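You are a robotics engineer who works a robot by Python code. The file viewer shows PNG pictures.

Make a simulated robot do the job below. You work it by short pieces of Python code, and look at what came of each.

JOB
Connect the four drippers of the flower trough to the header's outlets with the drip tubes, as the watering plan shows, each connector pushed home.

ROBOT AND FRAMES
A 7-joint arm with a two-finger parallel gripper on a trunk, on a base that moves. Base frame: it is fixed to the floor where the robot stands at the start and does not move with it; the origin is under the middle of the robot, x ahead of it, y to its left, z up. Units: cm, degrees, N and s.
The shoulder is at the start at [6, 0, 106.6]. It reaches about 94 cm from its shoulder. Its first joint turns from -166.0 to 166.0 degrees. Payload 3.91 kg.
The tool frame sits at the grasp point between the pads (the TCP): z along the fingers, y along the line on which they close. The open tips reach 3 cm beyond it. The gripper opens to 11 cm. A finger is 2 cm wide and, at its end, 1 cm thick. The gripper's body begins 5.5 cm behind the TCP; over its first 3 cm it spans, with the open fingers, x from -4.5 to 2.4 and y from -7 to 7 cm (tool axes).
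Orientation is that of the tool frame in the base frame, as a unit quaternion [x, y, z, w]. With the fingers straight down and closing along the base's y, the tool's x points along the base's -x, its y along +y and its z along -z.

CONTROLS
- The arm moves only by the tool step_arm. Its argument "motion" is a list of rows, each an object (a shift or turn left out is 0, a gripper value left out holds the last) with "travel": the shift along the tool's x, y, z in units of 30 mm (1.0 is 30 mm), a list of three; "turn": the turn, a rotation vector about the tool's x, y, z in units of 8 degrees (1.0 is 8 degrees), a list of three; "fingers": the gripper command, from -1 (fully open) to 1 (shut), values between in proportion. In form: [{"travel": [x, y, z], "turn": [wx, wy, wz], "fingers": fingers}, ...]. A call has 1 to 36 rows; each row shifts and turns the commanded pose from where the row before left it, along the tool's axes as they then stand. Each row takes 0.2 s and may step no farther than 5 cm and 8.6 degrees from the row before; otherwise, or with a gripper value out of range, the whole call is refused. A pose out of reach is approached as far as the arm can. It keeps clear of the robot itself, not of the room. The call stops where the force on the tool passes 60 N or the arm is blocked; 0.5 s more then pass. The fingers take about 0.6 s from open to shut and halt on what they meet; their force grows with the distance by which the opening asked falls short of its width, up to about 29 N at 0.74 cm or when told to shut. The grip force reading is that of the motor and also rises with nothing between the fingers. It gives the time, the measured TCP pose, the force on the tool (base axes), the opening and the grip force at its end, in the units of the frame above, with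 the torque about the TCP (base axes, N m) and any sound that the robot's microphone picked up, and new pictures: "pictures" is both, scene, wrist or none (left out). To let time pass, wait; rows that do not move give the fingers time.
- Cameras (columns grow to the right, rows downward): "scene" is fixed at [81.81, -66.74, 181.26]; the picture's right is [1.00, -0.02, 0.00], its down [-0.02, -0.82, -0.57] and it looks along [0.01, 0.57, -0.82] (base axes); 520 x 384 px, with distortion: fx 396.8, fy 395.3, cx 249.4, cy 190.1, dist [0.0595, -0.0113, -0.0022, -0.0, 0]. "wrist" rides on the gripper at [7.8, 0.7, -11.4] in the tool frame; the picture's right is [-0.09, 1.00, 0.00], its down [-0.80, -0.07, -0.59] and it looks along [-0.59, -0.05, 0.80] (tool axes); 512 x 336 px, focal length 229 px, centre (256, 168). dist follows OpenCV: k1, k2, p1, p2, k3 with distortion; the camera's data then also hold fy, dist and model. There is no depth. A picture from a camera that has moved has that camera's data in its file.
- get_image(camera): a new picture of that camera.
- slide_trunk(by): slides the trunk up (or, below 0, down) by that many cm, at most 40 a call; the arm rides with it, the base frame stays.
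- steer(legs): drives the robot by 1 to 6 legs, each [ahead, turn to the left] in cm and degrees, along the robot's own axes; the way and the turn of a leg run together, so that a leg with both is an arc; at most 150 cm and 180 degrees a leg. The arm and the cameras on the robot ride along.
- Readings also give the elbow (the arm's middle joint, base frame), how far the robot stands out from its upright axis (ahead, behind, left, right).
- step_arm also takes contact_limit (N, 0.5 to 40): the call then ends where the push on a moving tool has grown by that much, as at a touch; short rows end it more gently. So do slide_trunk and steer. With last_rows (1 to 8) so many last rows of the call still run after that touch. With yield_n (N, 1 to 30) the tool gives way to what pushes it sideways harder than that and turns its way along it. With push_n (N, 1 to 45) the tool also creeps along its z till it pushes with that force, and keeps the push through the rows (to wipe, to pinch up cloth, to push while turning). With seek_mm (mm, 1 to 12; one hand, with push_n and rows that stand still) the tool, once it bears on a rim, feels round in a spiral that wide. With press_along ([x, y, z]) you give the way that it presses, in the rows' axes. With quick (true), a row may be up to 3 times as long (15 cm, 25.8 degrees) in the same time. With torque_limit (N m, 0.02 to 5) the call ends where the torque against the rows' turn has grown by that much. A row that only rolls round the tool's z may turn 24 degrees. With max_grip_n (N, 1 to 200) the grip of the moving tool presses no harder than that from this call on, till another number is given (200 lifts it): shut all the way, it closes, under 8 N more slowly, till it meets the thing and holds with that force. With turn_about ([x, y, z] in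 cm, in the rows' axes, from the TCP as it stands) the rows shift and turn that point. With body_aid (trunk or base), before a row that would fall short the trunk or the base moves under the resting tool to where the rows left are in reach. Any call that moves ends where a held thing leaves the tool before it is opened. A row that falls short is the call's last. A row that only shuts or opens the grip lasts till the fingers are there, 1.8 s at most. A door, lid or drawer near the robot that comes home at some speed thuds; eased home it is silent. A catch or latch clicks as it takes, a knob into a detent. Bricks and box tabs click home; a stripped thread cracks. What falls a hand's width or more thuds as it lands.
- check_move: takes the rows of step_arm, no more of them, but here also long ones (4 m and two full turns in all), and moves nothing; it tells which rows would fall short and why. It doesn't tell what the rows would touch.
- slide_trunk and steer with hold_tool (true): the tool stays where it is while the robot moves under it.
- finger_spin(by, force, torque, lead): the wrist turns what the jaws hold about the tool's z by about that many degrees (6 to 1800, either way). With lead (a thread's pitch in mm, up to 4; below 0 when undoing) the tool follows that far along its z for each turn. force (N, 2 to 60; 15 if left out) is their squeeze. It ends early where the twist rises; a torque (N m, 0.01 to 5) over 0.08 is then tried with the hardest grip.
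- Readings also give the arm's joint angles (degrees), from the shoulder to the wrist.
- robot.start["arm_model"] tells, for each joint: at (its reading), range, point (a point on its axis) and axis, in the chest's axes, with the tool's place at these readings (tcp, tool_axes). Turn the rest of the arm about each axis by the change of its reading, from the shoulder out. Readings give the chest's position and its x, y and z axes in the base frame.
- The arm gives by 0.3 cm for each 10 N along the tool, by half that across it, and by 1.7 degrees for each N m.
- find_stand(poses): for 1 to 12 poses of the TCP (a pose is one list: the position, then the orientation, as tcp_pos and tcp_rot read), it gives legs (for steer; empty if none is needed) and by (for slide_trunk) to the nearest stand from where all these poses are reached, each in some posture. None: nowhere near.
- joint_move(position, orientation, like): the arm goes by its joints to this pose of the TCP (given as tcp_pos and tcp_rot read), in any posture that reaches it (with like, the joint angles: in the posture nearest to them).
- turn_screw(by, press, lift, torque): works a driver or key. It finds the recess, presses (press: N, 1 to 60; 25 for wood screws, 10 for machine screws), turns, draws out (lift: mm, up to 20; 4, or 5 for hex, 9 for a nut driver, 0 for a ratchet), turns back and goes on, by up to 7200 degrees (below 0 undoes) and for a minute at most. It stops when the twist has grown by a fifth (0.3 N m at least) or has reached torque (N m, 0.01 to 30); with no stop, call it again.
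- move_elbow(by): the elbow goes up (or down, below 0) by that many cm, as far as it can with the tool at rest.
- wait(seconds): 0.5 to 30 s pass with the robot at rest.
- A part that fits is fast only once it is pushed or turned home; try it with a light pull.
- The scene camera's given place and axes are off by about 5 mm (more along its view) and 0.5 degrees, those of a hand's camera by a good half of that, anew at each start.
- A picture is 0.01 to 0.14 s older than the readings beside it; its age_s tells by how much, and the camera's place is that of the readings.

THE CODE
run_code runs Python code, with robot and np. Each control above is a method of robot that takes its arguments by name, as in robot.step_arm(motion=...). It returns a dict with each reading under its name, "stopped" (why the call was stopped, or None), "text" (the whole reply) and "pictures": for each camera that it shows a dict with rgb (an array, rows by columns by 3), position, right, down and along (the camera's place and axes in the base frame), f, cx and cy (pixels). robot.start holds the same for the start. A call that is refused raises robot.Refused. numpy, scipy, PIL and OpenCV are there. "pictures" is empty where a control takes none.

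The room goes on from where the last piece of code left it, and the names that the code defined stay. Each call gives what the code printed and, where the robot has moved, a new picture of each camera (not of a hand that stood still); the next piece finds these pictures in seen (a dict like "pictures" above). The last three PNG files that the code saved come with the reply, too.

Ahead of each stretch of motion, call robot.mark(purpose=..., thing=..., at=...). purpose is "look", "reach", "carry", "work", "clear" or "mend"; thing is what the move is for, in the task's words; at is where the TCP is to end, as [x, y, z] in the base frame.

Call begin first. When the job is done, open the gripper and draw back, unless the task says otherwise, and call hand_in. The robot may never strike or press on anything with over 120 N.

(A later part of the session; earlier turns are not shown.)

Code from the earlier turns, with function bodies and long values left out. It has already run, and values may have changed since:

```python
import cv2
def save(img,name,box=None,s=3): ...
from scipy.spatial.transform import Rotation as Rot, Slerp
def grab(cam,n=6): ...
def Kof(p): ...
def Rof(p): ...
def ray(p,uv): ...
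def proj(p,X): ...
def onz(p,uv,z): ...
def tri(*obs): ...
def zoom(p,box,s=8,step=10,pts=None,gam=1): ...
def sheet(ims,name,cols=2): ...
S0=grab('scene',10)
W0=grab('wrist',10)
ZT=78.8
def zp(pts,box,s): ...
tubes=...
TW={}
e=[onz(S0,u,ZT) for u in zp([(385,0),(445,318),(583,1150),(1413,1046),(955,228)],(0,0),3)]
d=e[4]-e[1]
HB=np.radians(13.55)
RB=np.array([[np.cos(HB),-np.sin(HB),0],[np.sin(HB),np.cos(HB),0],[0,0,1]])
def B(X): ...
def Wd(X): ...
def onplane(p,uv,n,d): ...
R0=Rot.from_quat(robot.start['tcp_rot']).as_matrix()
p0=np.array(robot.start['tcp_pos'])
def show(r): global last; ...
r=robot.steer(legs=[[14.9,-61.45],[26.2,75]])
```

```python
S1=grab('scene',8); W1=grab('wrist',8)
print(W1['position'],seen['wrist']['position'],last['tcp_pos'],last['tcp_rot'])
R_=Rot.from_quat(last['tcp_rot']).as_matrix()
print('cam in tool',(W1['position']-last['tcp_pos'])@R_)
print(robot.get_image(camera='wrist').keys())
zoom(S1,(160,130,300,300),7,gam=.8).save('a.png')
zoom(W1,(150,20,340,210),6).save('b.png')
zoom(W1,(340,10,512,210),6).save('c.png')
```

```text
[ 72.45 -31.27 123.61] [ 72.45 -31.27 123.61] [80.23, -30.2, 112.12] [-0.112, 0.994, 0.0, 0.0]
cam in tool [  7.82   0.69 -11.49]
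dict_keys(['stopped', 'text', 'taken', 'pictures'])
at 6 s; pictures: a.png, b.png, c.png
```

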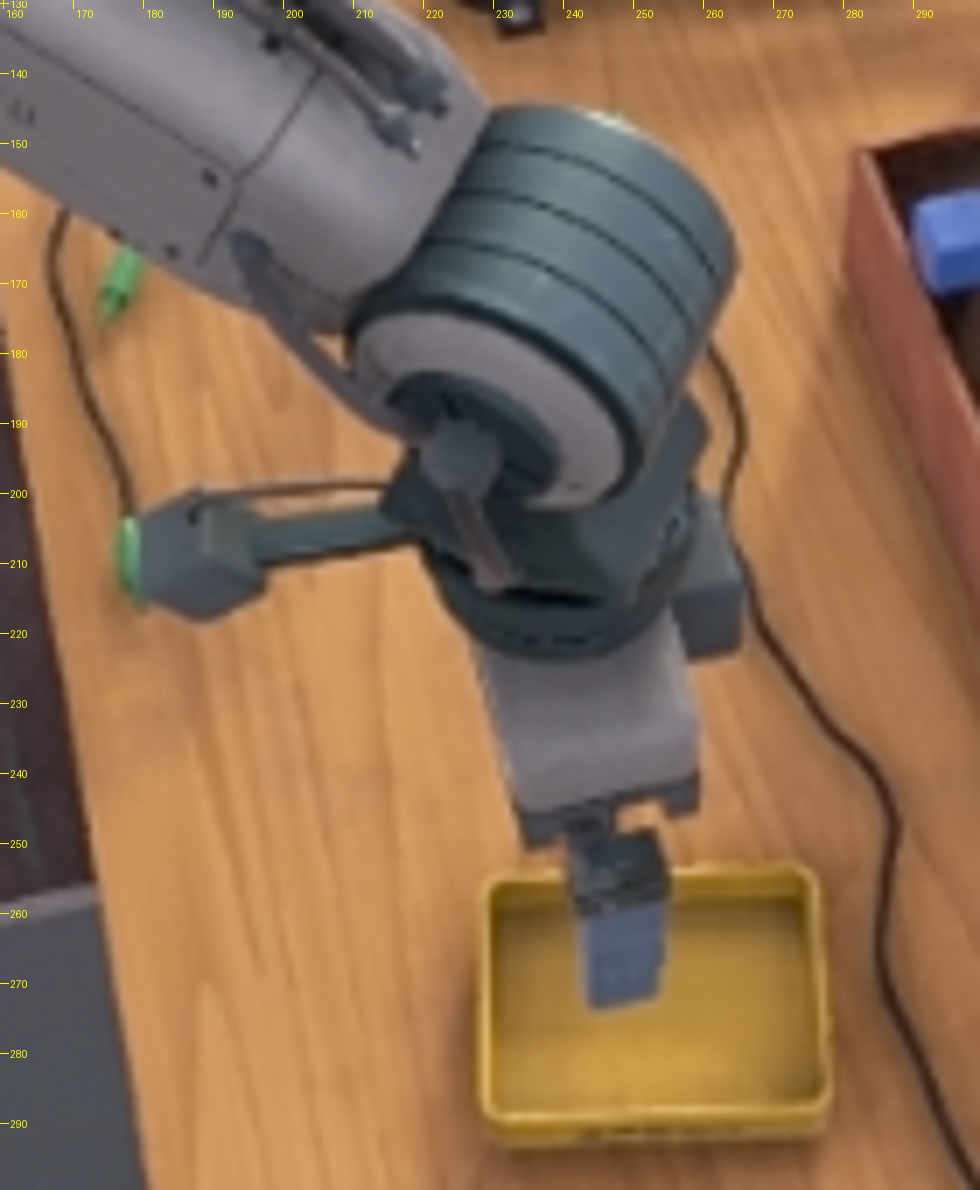

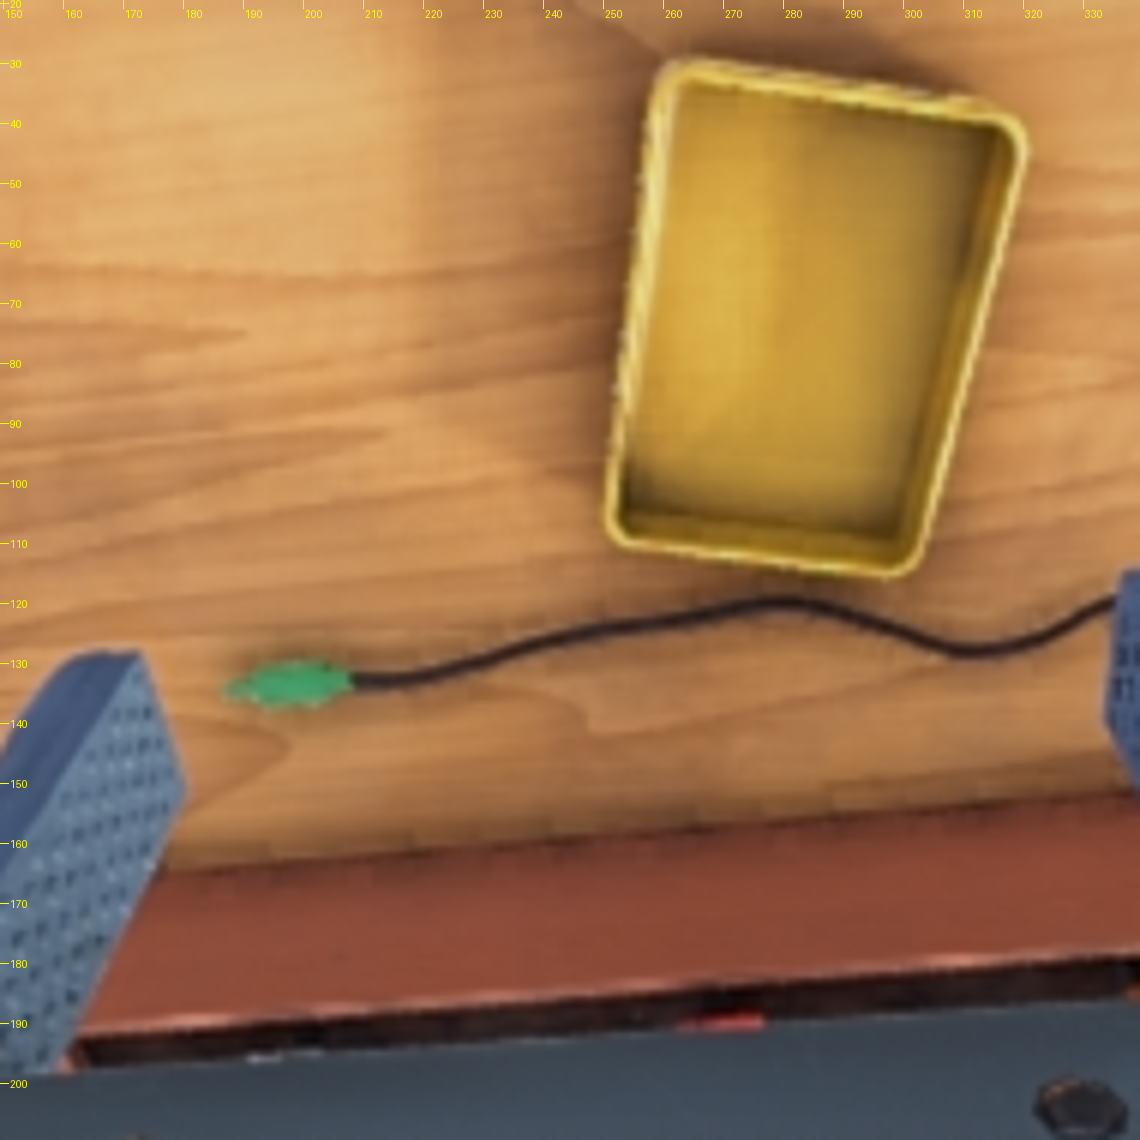

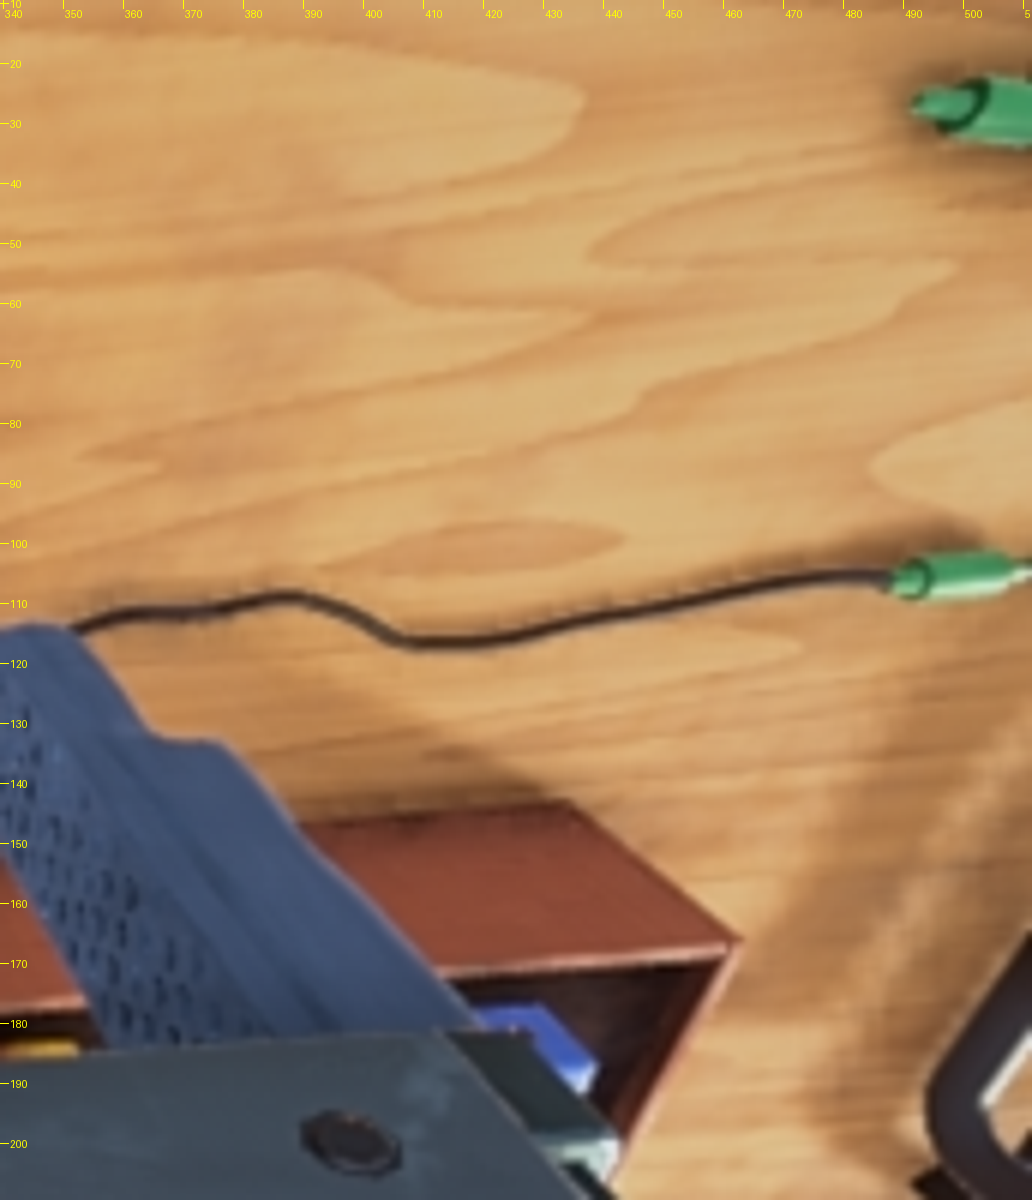

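```python
def triB(*o):
    X,e=tri(*o); return B(X),e
print('D tip',triB((S0,(315.7,340.3)),(W1,(187,134.2))))
print('D rear',triB((S0,(309.5,321.3)),(W1,(208,132.8))))
print('D2 rear',triB((S0,(250.1,155.5)),(W1,(488.5,106.3))))
print('B tip',triB((S0,(212,178.5)),(W1,(492,27))))
print('trough top corner',triB((S0,(281.6,150.5)),(W1,(463,166))))
print('trough foot corner',triB((S0,(279.8,168)),(W1,(434.5,143))))
print('blue corner',triB((S0,(290.5,158)),(W1,(429.5,177.3))))
print('tray',triB((S0,(228.6,290)),(W1,(260,30.5))),triB((S0,(277.5,289)),(W1,(251,109))),triB((S0,(275.5,253.8)),(W1,(302,114.5))))
print('finger tip in scene',proj(S1,np.array(last['tcp_pos'])+np.array([[1,-6.5,3],[-1,-6.5,3],[1,-5.5,3],[-1,-5.5,3],[2.4,-5.6,-5.5],[-2.4,-5.6,-5.5]])@R_.T))

def Rtool(yaw,th,roll=0):
    """bench frame; yaw = way the connector points, th = forward tilt of the fingers"""
    return (Rot.from_euler('z',yaw,degrees=True)*Rot.from_euler('x',roll,degrees=True)*Rot.from_euler('y',-th,degrees=True)).as_matrix()@np.diag([-1.,1,-1])
def cur(): return B(last['tcp_pos']),RB.T@Rot.from_quat(last['tcp_rot']).as_matrix()
def fcmd(w): return float(np.clip(1-2*w/11.,-1,1))
from scipy.interpolate import PchipInterpolator
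def plan(wps,start=None,v=4.0,w=7.5,width=None,wfrac=(0,.6),smooth=.25):
    """wps: list of (pos,R) in the bench frame -> rows on a rounded, eased path"""
    P=[start or cur()]+list(wps)
    seg=[max(np.linalg.norm(np.array(b[0])-a[0])/v,np.degrees(Rot.from_matrix(a[1].T@b[1]).magnitude())/w,1e-3) for a,b in zip(P[:-1],P[1:])]
    T=np.r_[0,np.cumsum(seg)]; L=T[-1]
    n=int(np.ceil(L+1.5)); 
    sp=np.minimum(1,np.minimum(np.arange(n)+1,n-np.arange(n))/2.5); s=np.r_[0,np.cumsum(sp)]; s=np.clip(s/s[-1]*L,0,L)
    pos=np.array([np.interp(s,T,[p[0][i] for p in P]) for i in range(3)]).T
    for _ in range(2 if len(wps)>1 else 0): pos[1:-1]=(1-2*smooth)*pos[1:-1]+smooth*(pos[:-2]+pos[2:])
    Rs=Slerp(T,Rot.from_matrix([p[1] for p in P]))(s).as_matrix()
    rows=[]; w0=last['gripper_width']
    for i in range(n):
        row={'travel':(Rs[i].T@(pos[i+1]-pos[i])/3).tolist(),'turn':(np.degrees(Rot.from_matrix(Rs[i].T@Rs[i+1]).as_rotvec())/8).tolist()}
        if width is not None and (i+1)/n>=wfrac[0]: row['fingers']=fcmd(width)
        rows.append(row)
    return rows
def go(wps,kw={},**k):
    rows=plan(wps,**k)
    for i in range(0,len(rows),36):
        r=robot.step_arm(motion=rows[i:i+36],**kw); show(r)
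        if r['stopped']: break
    p,R=cur(); print('  err',p-wps[-1][0],np.degrees(Rot.from_matrix(R@wps[-1][1].T).as_rotvec()),'rows',len(rows))
    return r
def chk(wps,**k):
    rows=plan(wps,v=9,w=20,**k); print(len(rows),robot.check_move(motion=rows)['text'])
def mark(p,t,at): robot.mark(purpose=p,thing=t,at=[round(float(x),1) for x in Wd(at)])
chk([(np.array([85,-58,90]),Rtool(-91,25)),(np.array([86,-59.5,81.5]),Rtool(-91,25)),(np.array([82,-59.5,95]),Rtool(-70,25)),(np.array([92,-61,93]),Rtool(0,25)),(np.array([100,-65,113]),Rtool(0,25))])
```

```text
D tip (array([ 85.32, -64.15,  80.15]), array([0.62, 0.62]))
D rear (array([ 85.38, -59.55,  80.29]), array([0.64, 0.64]))
D2 rear (array([85.87, -1.23, 77.75]), array([0., 0.]))
B tip (array([71.64, -5.21, 74.84]), array([0.09, 0.09]))
trough top corner (array([93.98, -8.97, 86.63]), array([0.08, 0.08]))
trough foot corner (array([94.06, -8.84, 77.48]), array([0.13, 0.13]))
blue corner (array([ 95.16, -14.87,  88.24]), array([0.97, 0.97]))
tray (array([ 67.6 , -47.11,  82.44]), array([0.49, 0.49])) (array([ 80.15, -49.91,  81.79]), array([0.32, 0.32])) (array([ 82.72, -39.93,  80.83]), array([0.4, 0.4]))
finger tip in scene [[240.51 274.74]
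 [250.61 272.37]
 [239.33 270.01]
 [249.35 267.67]
 [230.68 252.89]
 [257.15 246.92]]
15 every row is in reach
at 6 s; pictures: scene, wrist
```

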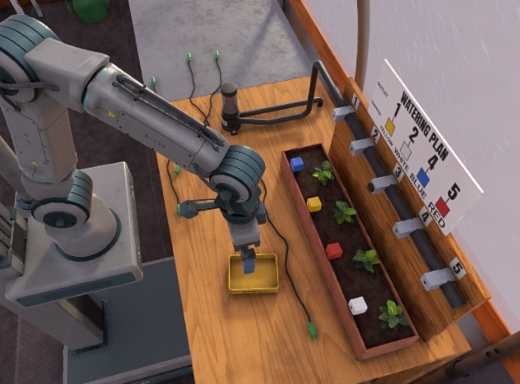

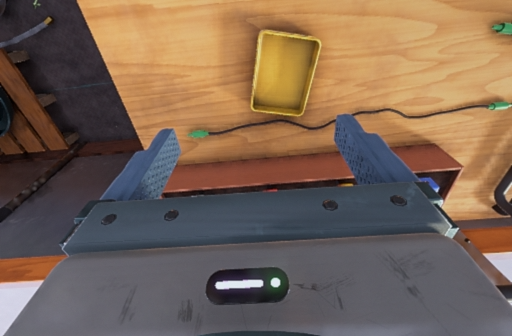

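```python
VIEWS={'W0':(W0,robot.start),'W1':(W1,last)}
def snap(name,n=6):
    p=grab('wrist',n); VIEWS[name]=(p,last); globals()[name]=p
    R_=Rot.from_quat(last['tcp_rot']).as_matrix(); print(name,'cam in tool',(p['position']-last['tcp_pos'])@R_)
    return p
mark('reach','drip tube connector',[85.5,-60.5,81.6])
go([(np.array([74.5,-50.5,104.5]),Rtool(-18,25))],width=4.5)
snap('W2')
go([(np.array([84.8,-58.5,90]),Rtool(-91,25))])
snap('W3')
zoom(W2,(0,0,512,210),3,20).save('a.png')
zoom(W3,(0,0,512,210),3,20).save('b.png')
```

```text
t 7.9 stop None tcpB [ 74.28 -50.85 104.7 ] zB [ 0.4  -0.13 -0.91] yB [ 0.31  0.95 -0.  ] F_B [-0.03  0.73  0.2 ] w 4.52 gf 0.0
  q [11.0, 9.6, -27.3, 122.9, 27.6, 27.5, -42.0] trunk [-51.1, 9.9] base [34.71, -17.4, 12.8]
  >> joints allow a turn about the tool's z of: [250.0, -140.0]
  err [-0.22 -0.35  0.2 ] [-0.1   0.19 -0.16] rows 6
W2 cam in tool [  7.76   0.75 -11.32]
t 10.9 stop None tcpB [ 85.05 -58.33  89.8 ] zB [-0.01 -0.42 -0.91] yB [ 1.   -0.02  0.  ] F_B [ 0.44 -0.31 -0.5 ] w 4.52 gf 0.1
  q [-9.9, 58.2, -55.4, 94.2, 37.4, 37.3, 38.2] trunk [-51.1, 9.9] base [34.71, -17.4, 12.8]
  >> joints allow a turn about the tool's z of: [150.0, -280.0]
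  err [ 0.25  0.17 -0.2 ] [ 0.01 -0.03  0.1 ] rows 12
W3 cam in tool [  7.86   0.67 -11.63]
at 11 s; pictures: scene, wrist, a.png, b.png
```

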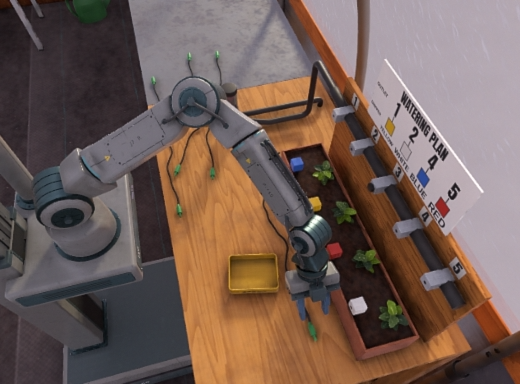

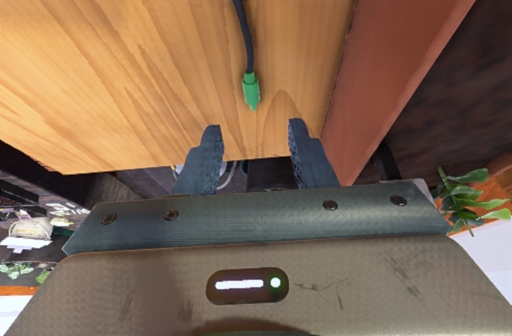

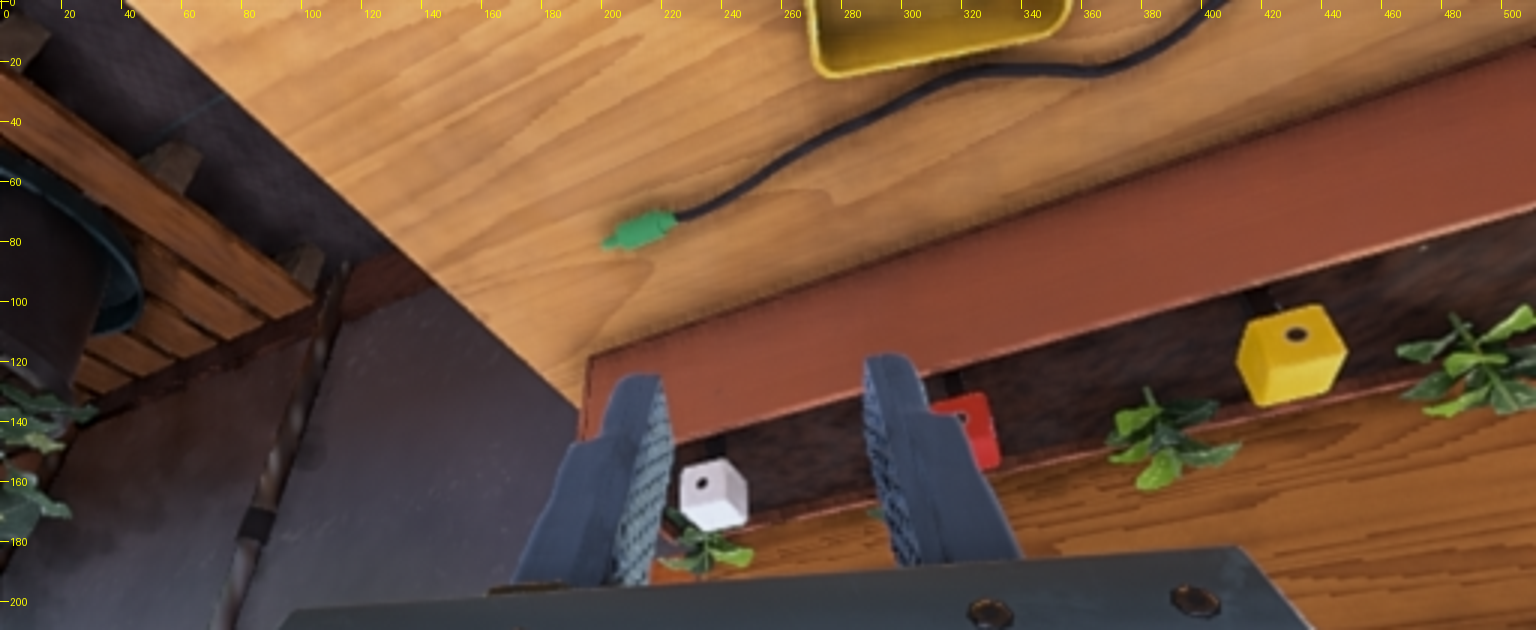

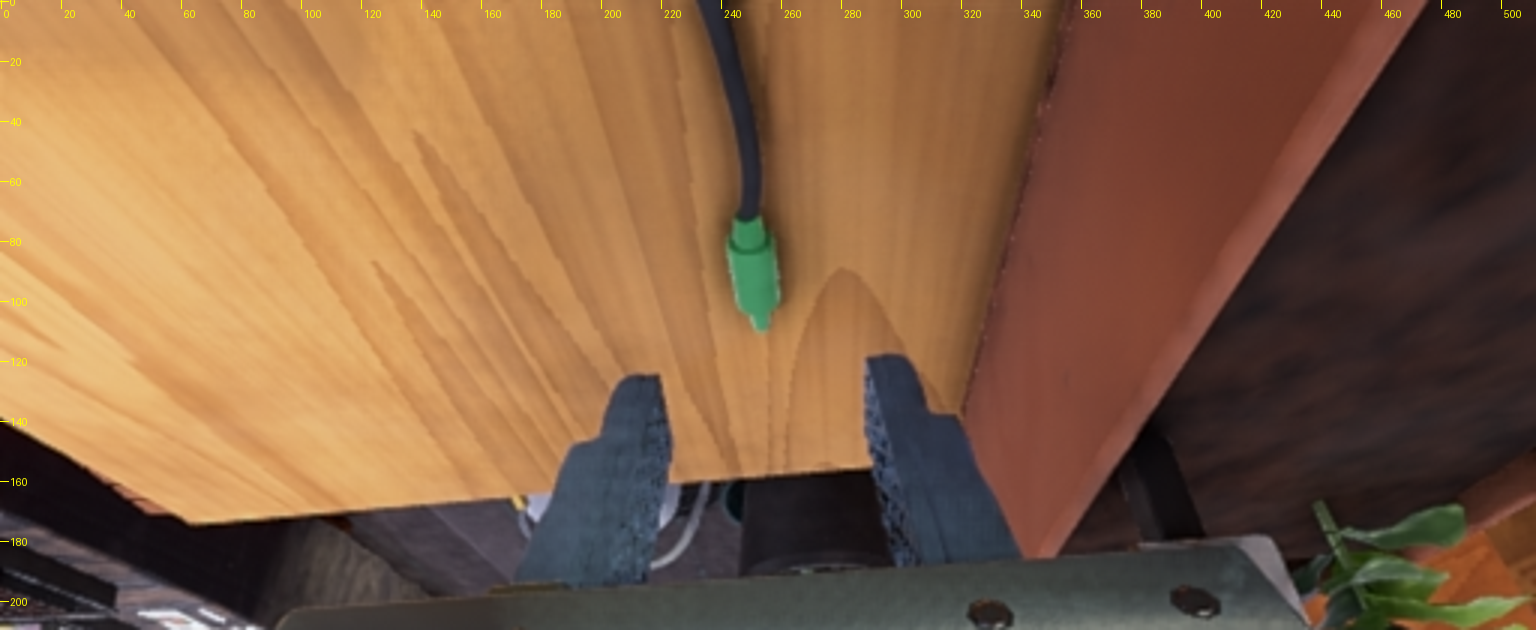

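```python
S3=grab('scene',6)
sheet([zoom(W3,(205,60,305,160),6),zoom(W2,(180,55,280,185),5),zoom(W2,(290,95,460,165),4.5),zoom(S3,(280,270,380,370),6)],'a.png')
sheet([zoom(W2,(220,145,256,181),16,5),zoom(W2,(408,98,452,140),14,5),zoom(S0,(340,290,376,322),16,5),zoom(S0,(298,188,334,220),16,5)],'b.png')
```

```text
at 11 s; pictures: a.png, b.png
```

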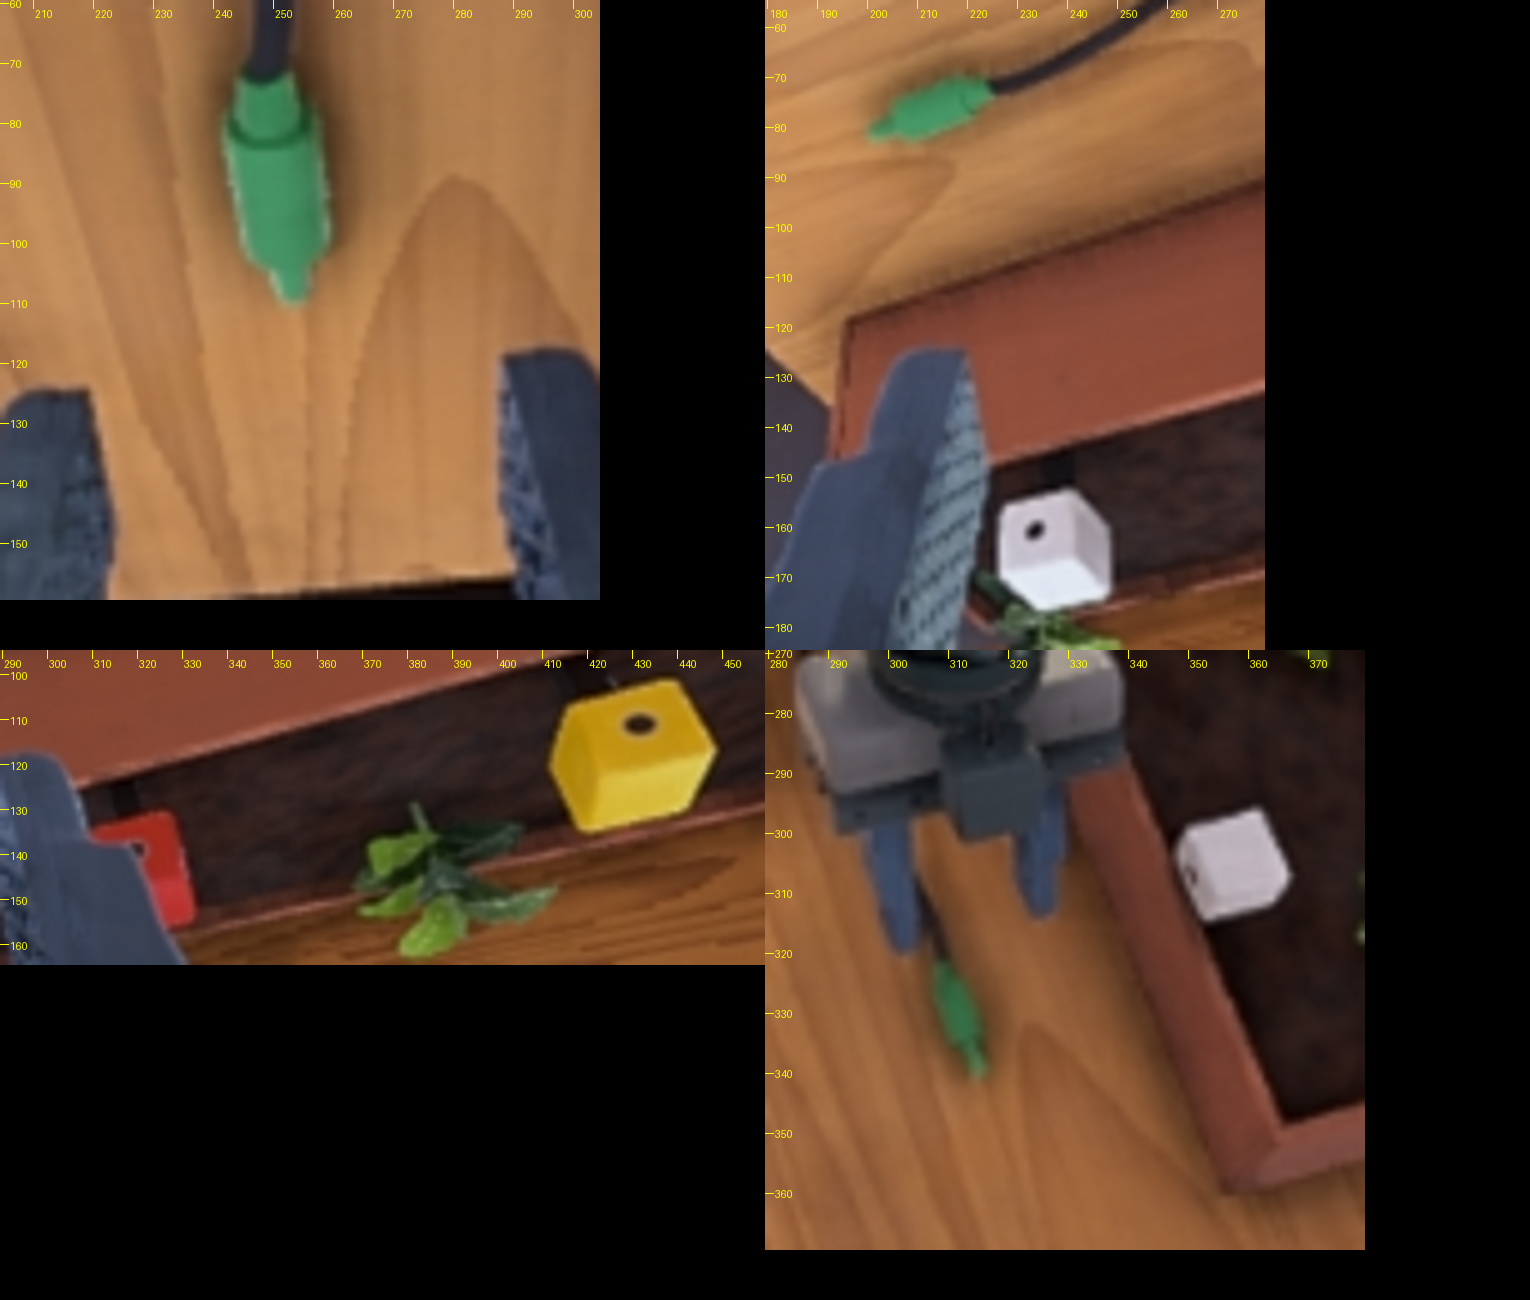

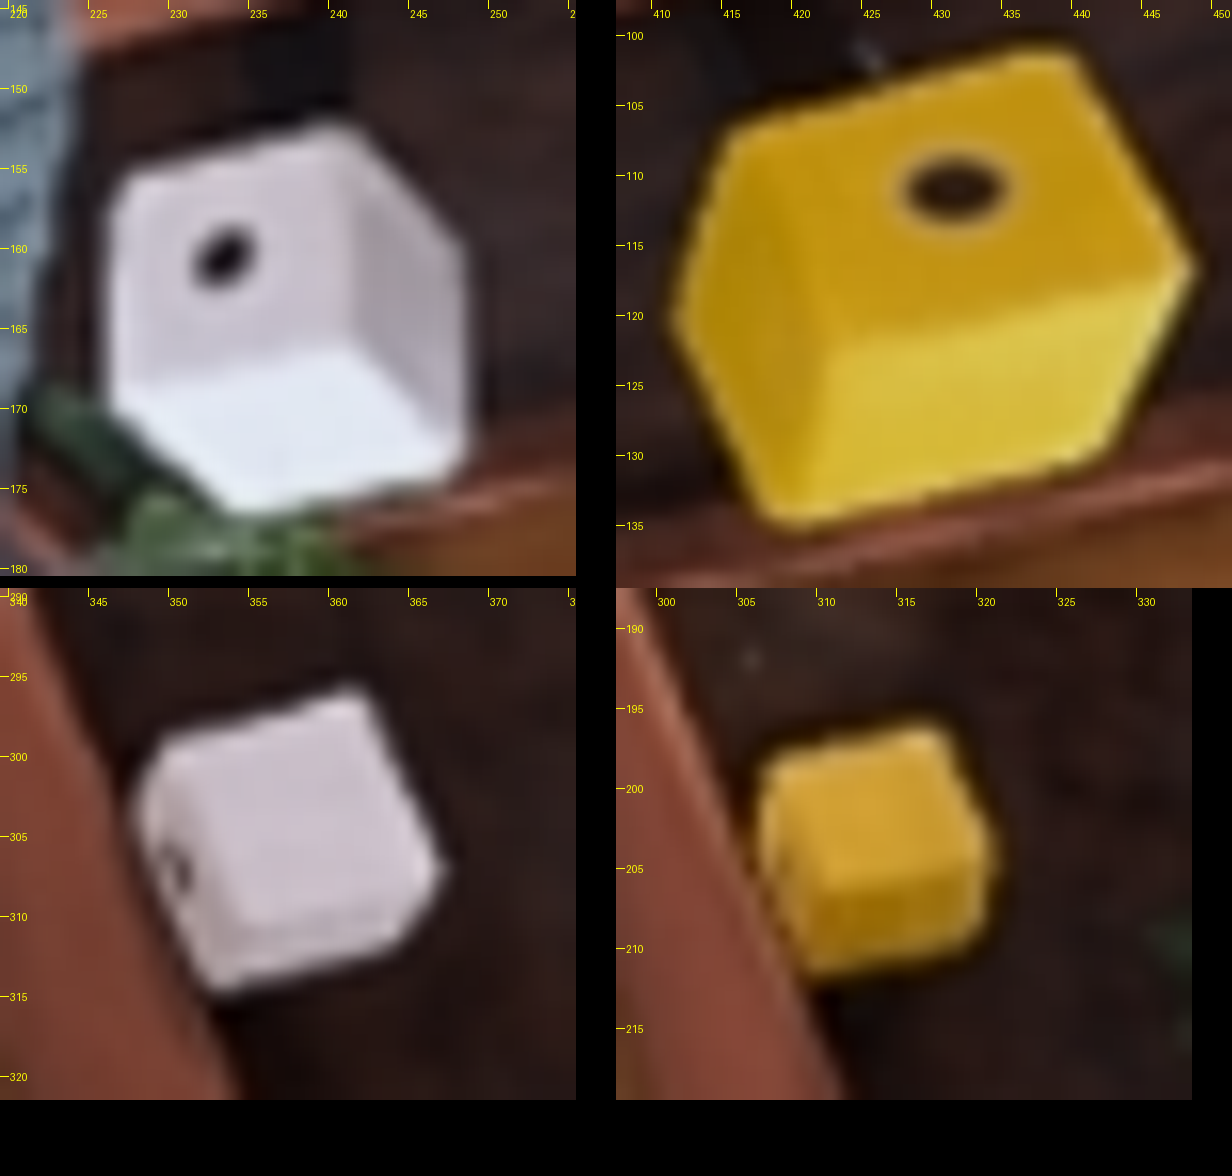

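```python
from scipy.optimize import least_squares
OBS={
'Dtip':{'S':(315.5,339.8),'W1':(187.3,134.2),'W2':(200.7,81.2),'W3':(253.5,108.7)},
'Drear':{'S':(309.5,321.3),'W1':(207.7,132.8),'W2':(224.3,72.3),'W3':(248.4,71.2)},
'grain':{'S':(322.8,331.7),'W1':(198,143.7),'W2':(217.5,88.5),'W3':(280.5,88.5)},
'tfootR':{'S':(356.3,359.8),'W2':(195.8,118.3)},
'white':{'S':(350.5,307),'W2':(233.5,160.6)},
'yellow':{'S':(308,205.3),'W2':(431.7,111.1)},
'red':{'S':(327.5,252.5),'W2':(319.7,139)},
'D2rear':{'S':(250.1,155.5),'W1':(488.5,106.3)},
'Btip':{'S':(212,178.3),'W1':(492.5,27)},
'ttopL':{'S':(281.6,150.5),'W1':(463,166)},
'tfootL':{'S':(279.8,168),'W1':(434.5,143)},
'tray1':{'S':(228.6,290),'W1':(260,30.5)},
'tray2':{'S':(277.3,289),'W1':(251.2,109.3),'W2':(273,23.5)},
'Cmid':{'S':(176.8,169),'W0':(423,133)},
'Ctip':{'S':(174.5,175.3),'W0':(411,131.3)},
'screw':{'S':(233.7,131.5),'W0':(461,190.7)},
'Atip':{'S':(180,216.5),'W0':(335.5,148.5)},
}
RC=np.mean([Rot.from_quat(r['tcp_rot']).as_matrix().T@Rof(p) for p,r in VIEWS.values()],0); RC=Rot.from_matrix(RC).as_matrix()
PC=np.array([7.8,.7,-11.4])
FW=[((1,-2.26),(219,124.3)),((-1,-2.26),(223.5,147)),((1,2.26),(287.8,118.3)),((-1,2.26),(288,142.5)),((1,5.49),(336.2,114)),((-1,5.49),(333.5,140.5)),((1,-5.49),(173,128)),((-1,-5.49),(180.5,151))]
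FS=[('W3',(-1,-2.7),(302.7,319.5)),('W3',(-1,2.7),(324.7,313.7)),('W1',(1,-6.3),(243.5,273.3)),('W1',(-1,-6.3),(253.7,271.5))]
def mk(p,pos,R): 
    q=dict(p); q['position']=pos; q['right'],q['down'],q['along']=R.T; return q
def fproj(p,X):
    c=(X-p['position'])@Rof(p)
    if 'dist' in p: return proj(p,X)
    return np.array([p['cx']+p['f']*c[0]/c[2],p['cy']+p['f']*c[1]/c[2]])
rv=lambda d: Rot.from_rotvec(np.radians(d)).as_matrix()
def toolpose(name):
    p,r=VIEWS[name]; R=Rot.from_matrix([Rot.from_quat(r['tcp_rot']).as_matrix(),Rof(p)@RC.T]).mean().as_matrix()
    t=(np.array(r['tcp_pos'])+p['position']-R@PC)/2
    return B(t),RB.T@R
def BA(verbose=True):
    global CAM,PT,HE,TP,FT
    vs=sorted({v for o in OBS.values() for v in o if v!='S'}); ks=list(OBS); tp0={v:toolpose(v) for v in vs}
    def unpack(x):
        he=(PC+x[0:3],rv(x[3:6])@RC); cams={'S':mk(S0,B(S0['position'])+x[6:9],rv(x[9:12])@RB.T@Rof(S0))}; tp={}
        for i,v in enumerate(vs):
            d=x[14+6*i:20+6*i]; t=tp0[v][0]+d[:3]; R=rv(d[3:])@tp0[v][1]; tp[v]=(t,R)
            cams[v]=mk(VIEWS[v][0],t+R@he[0],R@he[1])
        return he,cams,tp,dict(zip(ks,x[14+6*len(vs):].reshape(-1,3)))
    n0=14+6*len(vs); sig=np.r_[[.25]*3,[.3]*3,[.6]*3,[.5]*3,.1,.15,([.08]*3+[.08]*3)*len(vs)]
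    _,c0,_,_=unpack(np.zeros(n0+3*len(ks)))
    x0=np.r_[np.zeros(n0),np.concatenate([tri(*[(c0[v],u) for v,u in OBS[k].items()])[0] for k in ks])]
    def res(x):
        he,cams,tp,pt=unpack(x); out=[x[:n0]/sig]
        for k in ks:
            for v,u in OBS[k].items(): out.append((fproj(cams[v],pt[k])-u)/.5)
        ct=mk(W0,he[0],he[1])
        for (a,b),u in FW: out.append((fproj(ct,np.array([a*(1+x[12]),b,3+x[13]]))-u)/.8)
        for v,(a,b),u in FS: out.append((fproj(cams['S'],tp[v][0]+tp[v][1]@np.array([a*(1+x[12]),b,3+x[13]]))-u)/1.)
        return np.concatenate(out)
    s=least_squares(res,x0,loss='soft_l1',f_scale=2); x=s.x
    HE,CAM,TP,PT=unpack(x); FT=(1+x[12],3+x[13])
    sd=np.sqrt(np.diag(np.linalg.inv(s.jac.T@s.jac)))
    print('cost',round(s.cost,1),'he',x[:6],'scene',x[6:12],'finger',np.array(FT))
    for i,k in enumerate(ks):
        if verbose is True or k in verbose: print(k,PT[k],'sd',sd[n0+3*i:n0+3*i+3],{v:np.round(fproj(CAM[v],PT[k])-u,1).tolist() for v,u in OBS[k].items()})
BA()
print(TP['W3'][0])
```

```text
cost 18.2 he [-0.31 -0.01  0.13 -0.22  0.01 -0.22] scene [-0.33  0.35 -0.27 -0.09  0.34 -0.39] finger [0.94 2.91]
Dtip [ 84.74 -63.89  80.79] sd [0.09 0.13 0.19] {'S': [-0.5, 0.1], 'W1': [-0.4, 0.4], 'W2': [0.0, 0.2], 'W3': [-0.1, -0.3]}
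Drear [ 84.78 -59.47  80.82] sd [0.08 0.12 0.19] {'S': [-0.7, 0.5], 'W1': [0.1, 0.2], 'W2': [0.2, 0.1], 'W3': [0.1, -0.0]}
grain [ 87.51 -62.38  80.07] sd [0.09 0.14 0.2 ] {'S': [0.3, -0.3], 'W1': [-0.0, 0.0], 'W2': [0.1, -1.0], 'W3': [0.2, 0.3]}
tfootR [ 92.61 -70.45  80.06] sd [0.17 0.17 0.27] {'S': [-0.2, 0.2], 'W2': [0.2, 0.1]}
white [ 92.37 -61.63  92.45] sd [0.16 0.13 0.2 ] {'S': [-0.1, 0.2], 'W2': [0.1, 0.1]}
yellow [ 92.54 -33.71  92.33] sd [0.23 0.18 0.25] {'S': [0.1, 0.2], 'W2': [0.1, 0.0]}
red [ 92.49 -47.69  92.33] sd [0.19 0.11 0.22] {'S': [0.0, -0.2], 'W2': [-0.1, -0.1]}
D2rear [84.86 -3.37 80.01] sd [0.4  0.93 1.02] {'S': [-0.1, -0.1], 'W1': [-0.0, 0.0]}
Btip [71.03 -8.42 78.84] sd [0.3  1.57 1.89] {'S': [0.3, 0.1], 'W1': [0.1, -0.1]}
ttopL [ 92.95 -10.37  88.  ] sd [0.38 0.56 0.62] {'S': [-0.1, -0.1], 'W1': [-0.0, 0.0]}
tfootL [ 92.88 -10.45  79.4 ] sd [0.44 0.65 0.84] {'S': [-0.1, -0.1], 'W1': [-0.1, -0.0]}
tray1 [ 67.38 -47.1   82.76] sd [0.12 0.12 0.51] {'S': [0.0, -0.0], 'W1': [-0.0, -0.0]}
tray2 [ 79.77 -49.83  82.53] sd [0.19 0.1  0.38] {'S': [0.8, -1.0], 'W1': [-0.0, -0.5], 'W2': [-0.3, -0.0]}
Cmid [60.81 -2.72 80.2 ] sd [0.25 0.29 0.42] {'S': [-0.0, -0.2], 'W0': [-0.1, -0.0]}
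Ctip [59.68 -5.07 80.09] sd [0.24 0.27 0.41] {'S': [-0.0, 0.1], 'W0': [0.1, 0.0]}
screw [82.26  8.46 79.82] sd [0.32 0.4  0.46] {'S': [0.0, 0.1], 'W0': [0.1, 0.0]}
Atip [ 58.82 -20.73  80.27] sd [0.2  0.19 0.36] {'S': [-0.1, 0.4], 'W0': [0.2, 0.1]}
[ 85.05 -58.26  89.89]
at 11 s; pictures: none, as the robot has not moved
```

```python
from scipy.spatial import ConvexHull
def camof(name):
    if name in CAM: return CAM[name]
    t,R=toolpose(name); return mk(VIEWS[name][0],t+R@HE[0],R@HE[1])
def vproj(p,X):
    X=np.atleast_2d(X)
    if 'dist' in p: return np.atleast_2d(proj(p,X))
    c=(X-p['position'])@Rof(p); return np.c_[p['cx']+p['f']*c[:,0]/c[:,2],p['cy']+p['f']*c[:,1]/c[:,2]]
def circ(c,a,r,n=20):
    e1=np.cross(a,[0.01,0.02,1.]) if abs(a[2])<.95 else np.cross(a,[1,0,0.]); e1/=np.linalg.norm(e1); e2=np.cross(a,e1)
    t=np.linspace(0,2*np.pi,n,endpoint=False); return c+r*(np.outer(np.cos(t),e1)+np.outer(np.sin(t),e2))
DIM=dict(Lb=2.4,rb=.75,Ls=1.25,rs=.3,Lc=.8,rc=.47)
def parts(c,a,D):
    h=D['Lb']/2
    return [np.r_[circ(c+a*s0,a,r),circ(c+a*s1,a,r)] for s0,s1,r in [(-h,h,D['rb']),(h,h+D['Ls'],D['rs']),(-h-D['Lc'],-h,D['rc'])]]
def sdf(p,ps,G):
    out=[]
    for P in ps:
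        E=ConvexHull(vproj(p,P)).equations; out.append((G@E[:,:2].T+E[:,2]).max(1))
    return np.min(out,0)
def green(rgb):
    rgb=rgb.astype(float); return (rgb[...,1]-np.maximum(rgb[...,0],rgb[...,2]*.95))/(rgb.sum(-1)+30)
def axis(yaw,pitch=0):
    y,p=np.radians([yaw,pitch]); return np.array([np.cos(y)*np.cos(p),np.sin(y)*np.cos(p),np.sin(p)])
def patch(p,c,a,m=8):
    uv=vproj(p,np.concatenate(parts(c,a,DIM))); H,W=p['rgb'].shape[:2]
    b=(max(0,int(uv[:,0].min()-m)),max(0,int(uv[:,1].min()-m)),min(W,int(uv[:,0].max()+m)),min(H,int(uv[:,1].max()+m)))
    xx,yy=np.meshgrid(np.arange(b[0],b[2]),np.arange(b[1],b[3])); g=green(p['rgb'])[b[1]:b[3],b[0]:b[2]]
    return b,np.c_[xx.ravel(),yy.ravel()].astype(float),np.clip(.5+g.ravel()/.16,0,1)
def fitcon(cams,c,yaw,free=('x','y','yaw'),name=None,m=8):
    P=dict(DIM,x=c[0],y=c[1],z=c[2],yaw=yaw,pitch=0.); pa=[patch(p,np.array(c),axis(yaw),m) for p in cams]
    def get(x):
        Q=dict(P); Q.update(zip(free,x)); return Q,parts(np.array([Q['x'],Q['y'],Q['z']]),axis(Q['yaw'],Q['pitch']),Q)
    x=np.array([P[k] for k in free],float)
    for soft in (2,.45):
        s=least_squares(lambda x:np.concatenate([1/(1+np.exp(np.clip(sdf(p,get(x)[1],G)/soft,-30,30)))-M for p,(b,G,M) in zip(cams,pa)]),x); x=s.x
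    Q,ps=get(x); print({k:round(float(Q[k]),2) for k in free},'cost',round(s.cost,1))
    if name: sheet([zoom(p,b,500/max(b[2]-b[0],b[3]-b[1]),10,vproj(p,np.concatenate(ps))) for p,(b,_,_) in zip(cams,pa)],name,min(3,len(cams)))
    return np.array([Q['x'],Q['y'],Q['z']]),Q['yaw'],Q
c,yaw,Q=fitcon([CAM['W1'],CAM['W2'],CAM['W3']],[84.76,-61.5,80.8],-90.5,free=('x','y','z','yaw','Lb','rb','Ls','rs','Lc','rc'),name='a.png')
```

```text
{'x': 84.75, 'y': -61.51, 'z': 80.78, 'yaw': -90.12, 'Lb': 2.3, 'rb': 0.73, 'Ls': 1.08, 'rs': 0.32, 'Lc': 0.7, 'rc': 0.44} cost 11.3
at 11 s; pictures: a.png
```

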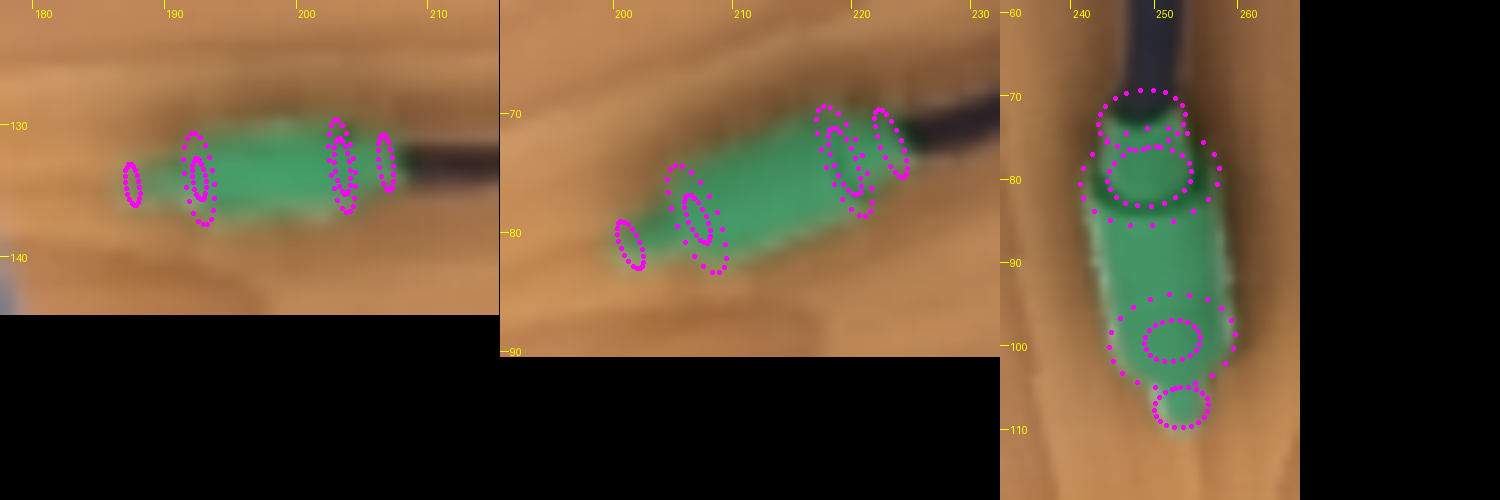

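```python
DIM=dict(Lb=2.35,rb=.74,Ls=1.1,rs=.31,Lc=.7,rc=.44)
ZT=80.05; TH=25
def best():
    """best estimate of the tool pose at rest (reading and camera place averaged)"""
    VIEWS['_']=(robot.get_image(camera='wrist')['pictures']['wrist'],last); return toolpose('_')
def grasp_pose(c,yaw,th=TH,clear=.1):
    R=Rtool(yaw,th); tip=np.array([c[0],c[1],ZT+clear+np.sin(np.radians(th))])-axis(yaw)*.08
    return tip-3*R[:,2],R
def rel(d,n=1,fingers=None,extra=0,**kw):
    R=cur()[1]; rows=[{'travel':(R.T@np.array(d,float)/3/n).tolist()} for i in range(n)]+[{} for i in range(extra)]
    if fingers is not None: rows[0]['fingers']=fingers
    r=robot.step_arm(motion=rows,**kw); show(r); return r
g,Rg=grasp_pose(c,yaw); print(g)
mark('reach','drip tube connector',g)
go([(g+[0,0,.8],Rg)],start=TP['W3'],v=2.5,width=3.0)
snap('W4')
c4,y4,_=fitcon([camof('W4')],c,yaw,name='a.png'); print(toolpose('W4')[0])
c4,y4,_=fitcon([camof('W4'),CAM['W3']],c,yaw,free=('x','y','z','yaw'))
```

```text
[ 84.75 -60.17  83.29]
t 12.1 stop None tcpB [ 84.75 -60.21  84.  ] zB [-0.   -0.42 -0.91] yB [ 1.   -0.01  0.  ] F_B [-0.38 -0.73  1.2 ] w 3.0 gf 0.1
  q [-4.8, 62.8, -50.0, 92.8, 40.0, 31.7, 36.1] trunk [-51.1, 9.9] base [34.71, -17.4, 12.8]
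  >> joints allow a turn about the tool's z of: [150.0, -280.0]
  err [-0.   -0.05 -0.09] [ 0.09 -0.01 -0.29] rows 4
W4 cam in tool [  7.84   0.5  -11.46]
{'x': 84.76, 'y': -61.31, 'yaw': -90.8} cost 19.9
[ 84.65 -60.18  84.01]
{'x': 84.72, 'y': -62.08, 'z': 80.15, 'yaw': -90.52} cost 13.9
at 12 s; pictures: scene, wrist, a.png
```

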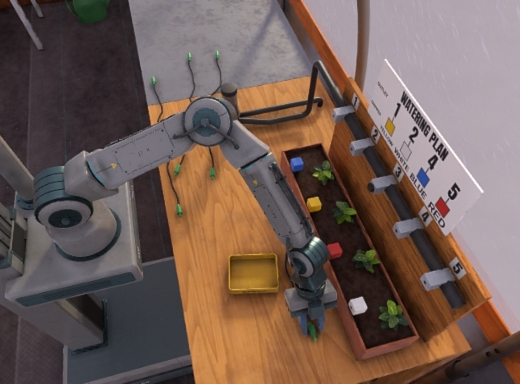

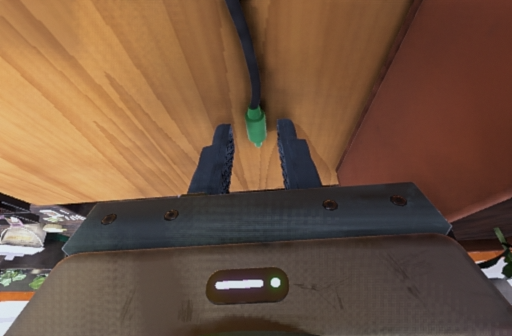

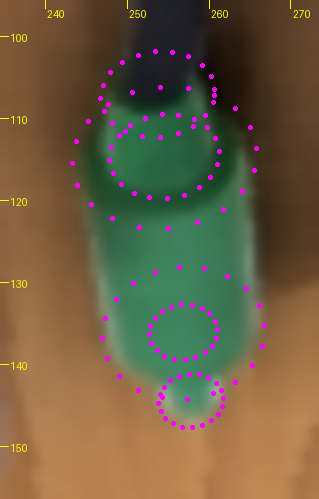

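```python
def ortho(p,z,u0,u1,v0,v1,res=.05):
    uu,vv=np.meshgrid(np.arange(u0,u1,res),np.arange(v0,v1,res)); uv=vproj(p,np.c_[uu.ravel(),vv.ravel(),np.full(uu.size,z)])
    return cv2.remap(p['rgb'].astype(np.float32),uv[:,0].reshape(uu.shape).astype(np.float32),uv[:,1].reshape(uu.shape).astype(np.float32),cv2.INTER_CUBIC)
def hp(a): 
    a=np.log(a.mean(-1)+5); a=cv2.GaussianBlur(a,(0,0),1.5)-cv2.GaussianBlur(a,(0,0),10); return (a-a.mean())/a.std()
for z in np.arange(79,80.9,.2):
    o=[hp(ortho(camof(v),z,73,81,-62,-54)) for v in ('W1','W2','W3','W4')]
    print(round(z,1),[round(float((o[i]*o[j]).mean()),2) for i,j in [(0,1),(0,2),(1,2),(1,3),(2,3)]])
sheet([zoom(W3,(230,60,350,150),6),zoom(W4,(230,100,350,190),6)],'a.png')
```

```text
code14:6: RuntimeWarning: invalid value encountered in log
  a=np.log(a.mean(-1)+5); a=cv2.GaussianBlur(a,(0,0),1.5)-cv2.GaussianBlur(a,(0,0),10); return (a-a.mean())/a.std()
79.0 [nan, nan, nan, nan, nan]
79.2 [nan, nan, nan, nan, nan]
79.4 [nan, nan, nan, nan, nan]
79.6 [nan, nan, nan, nan, nan]
79.8 [nan, nan, nan, nan, nan]
80.0 [nan, nan, nan, nan, nan]
80.2 [nan, 0.7, nan, nan, nan]
80.4 [nan, 0.0, nan, nan, nan]
80.6 [nan, -0.44, nan, nan, nan]
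80.8 [nan, -0.41, nan, nan, nan]
at 12 s; pictures: a.png
```

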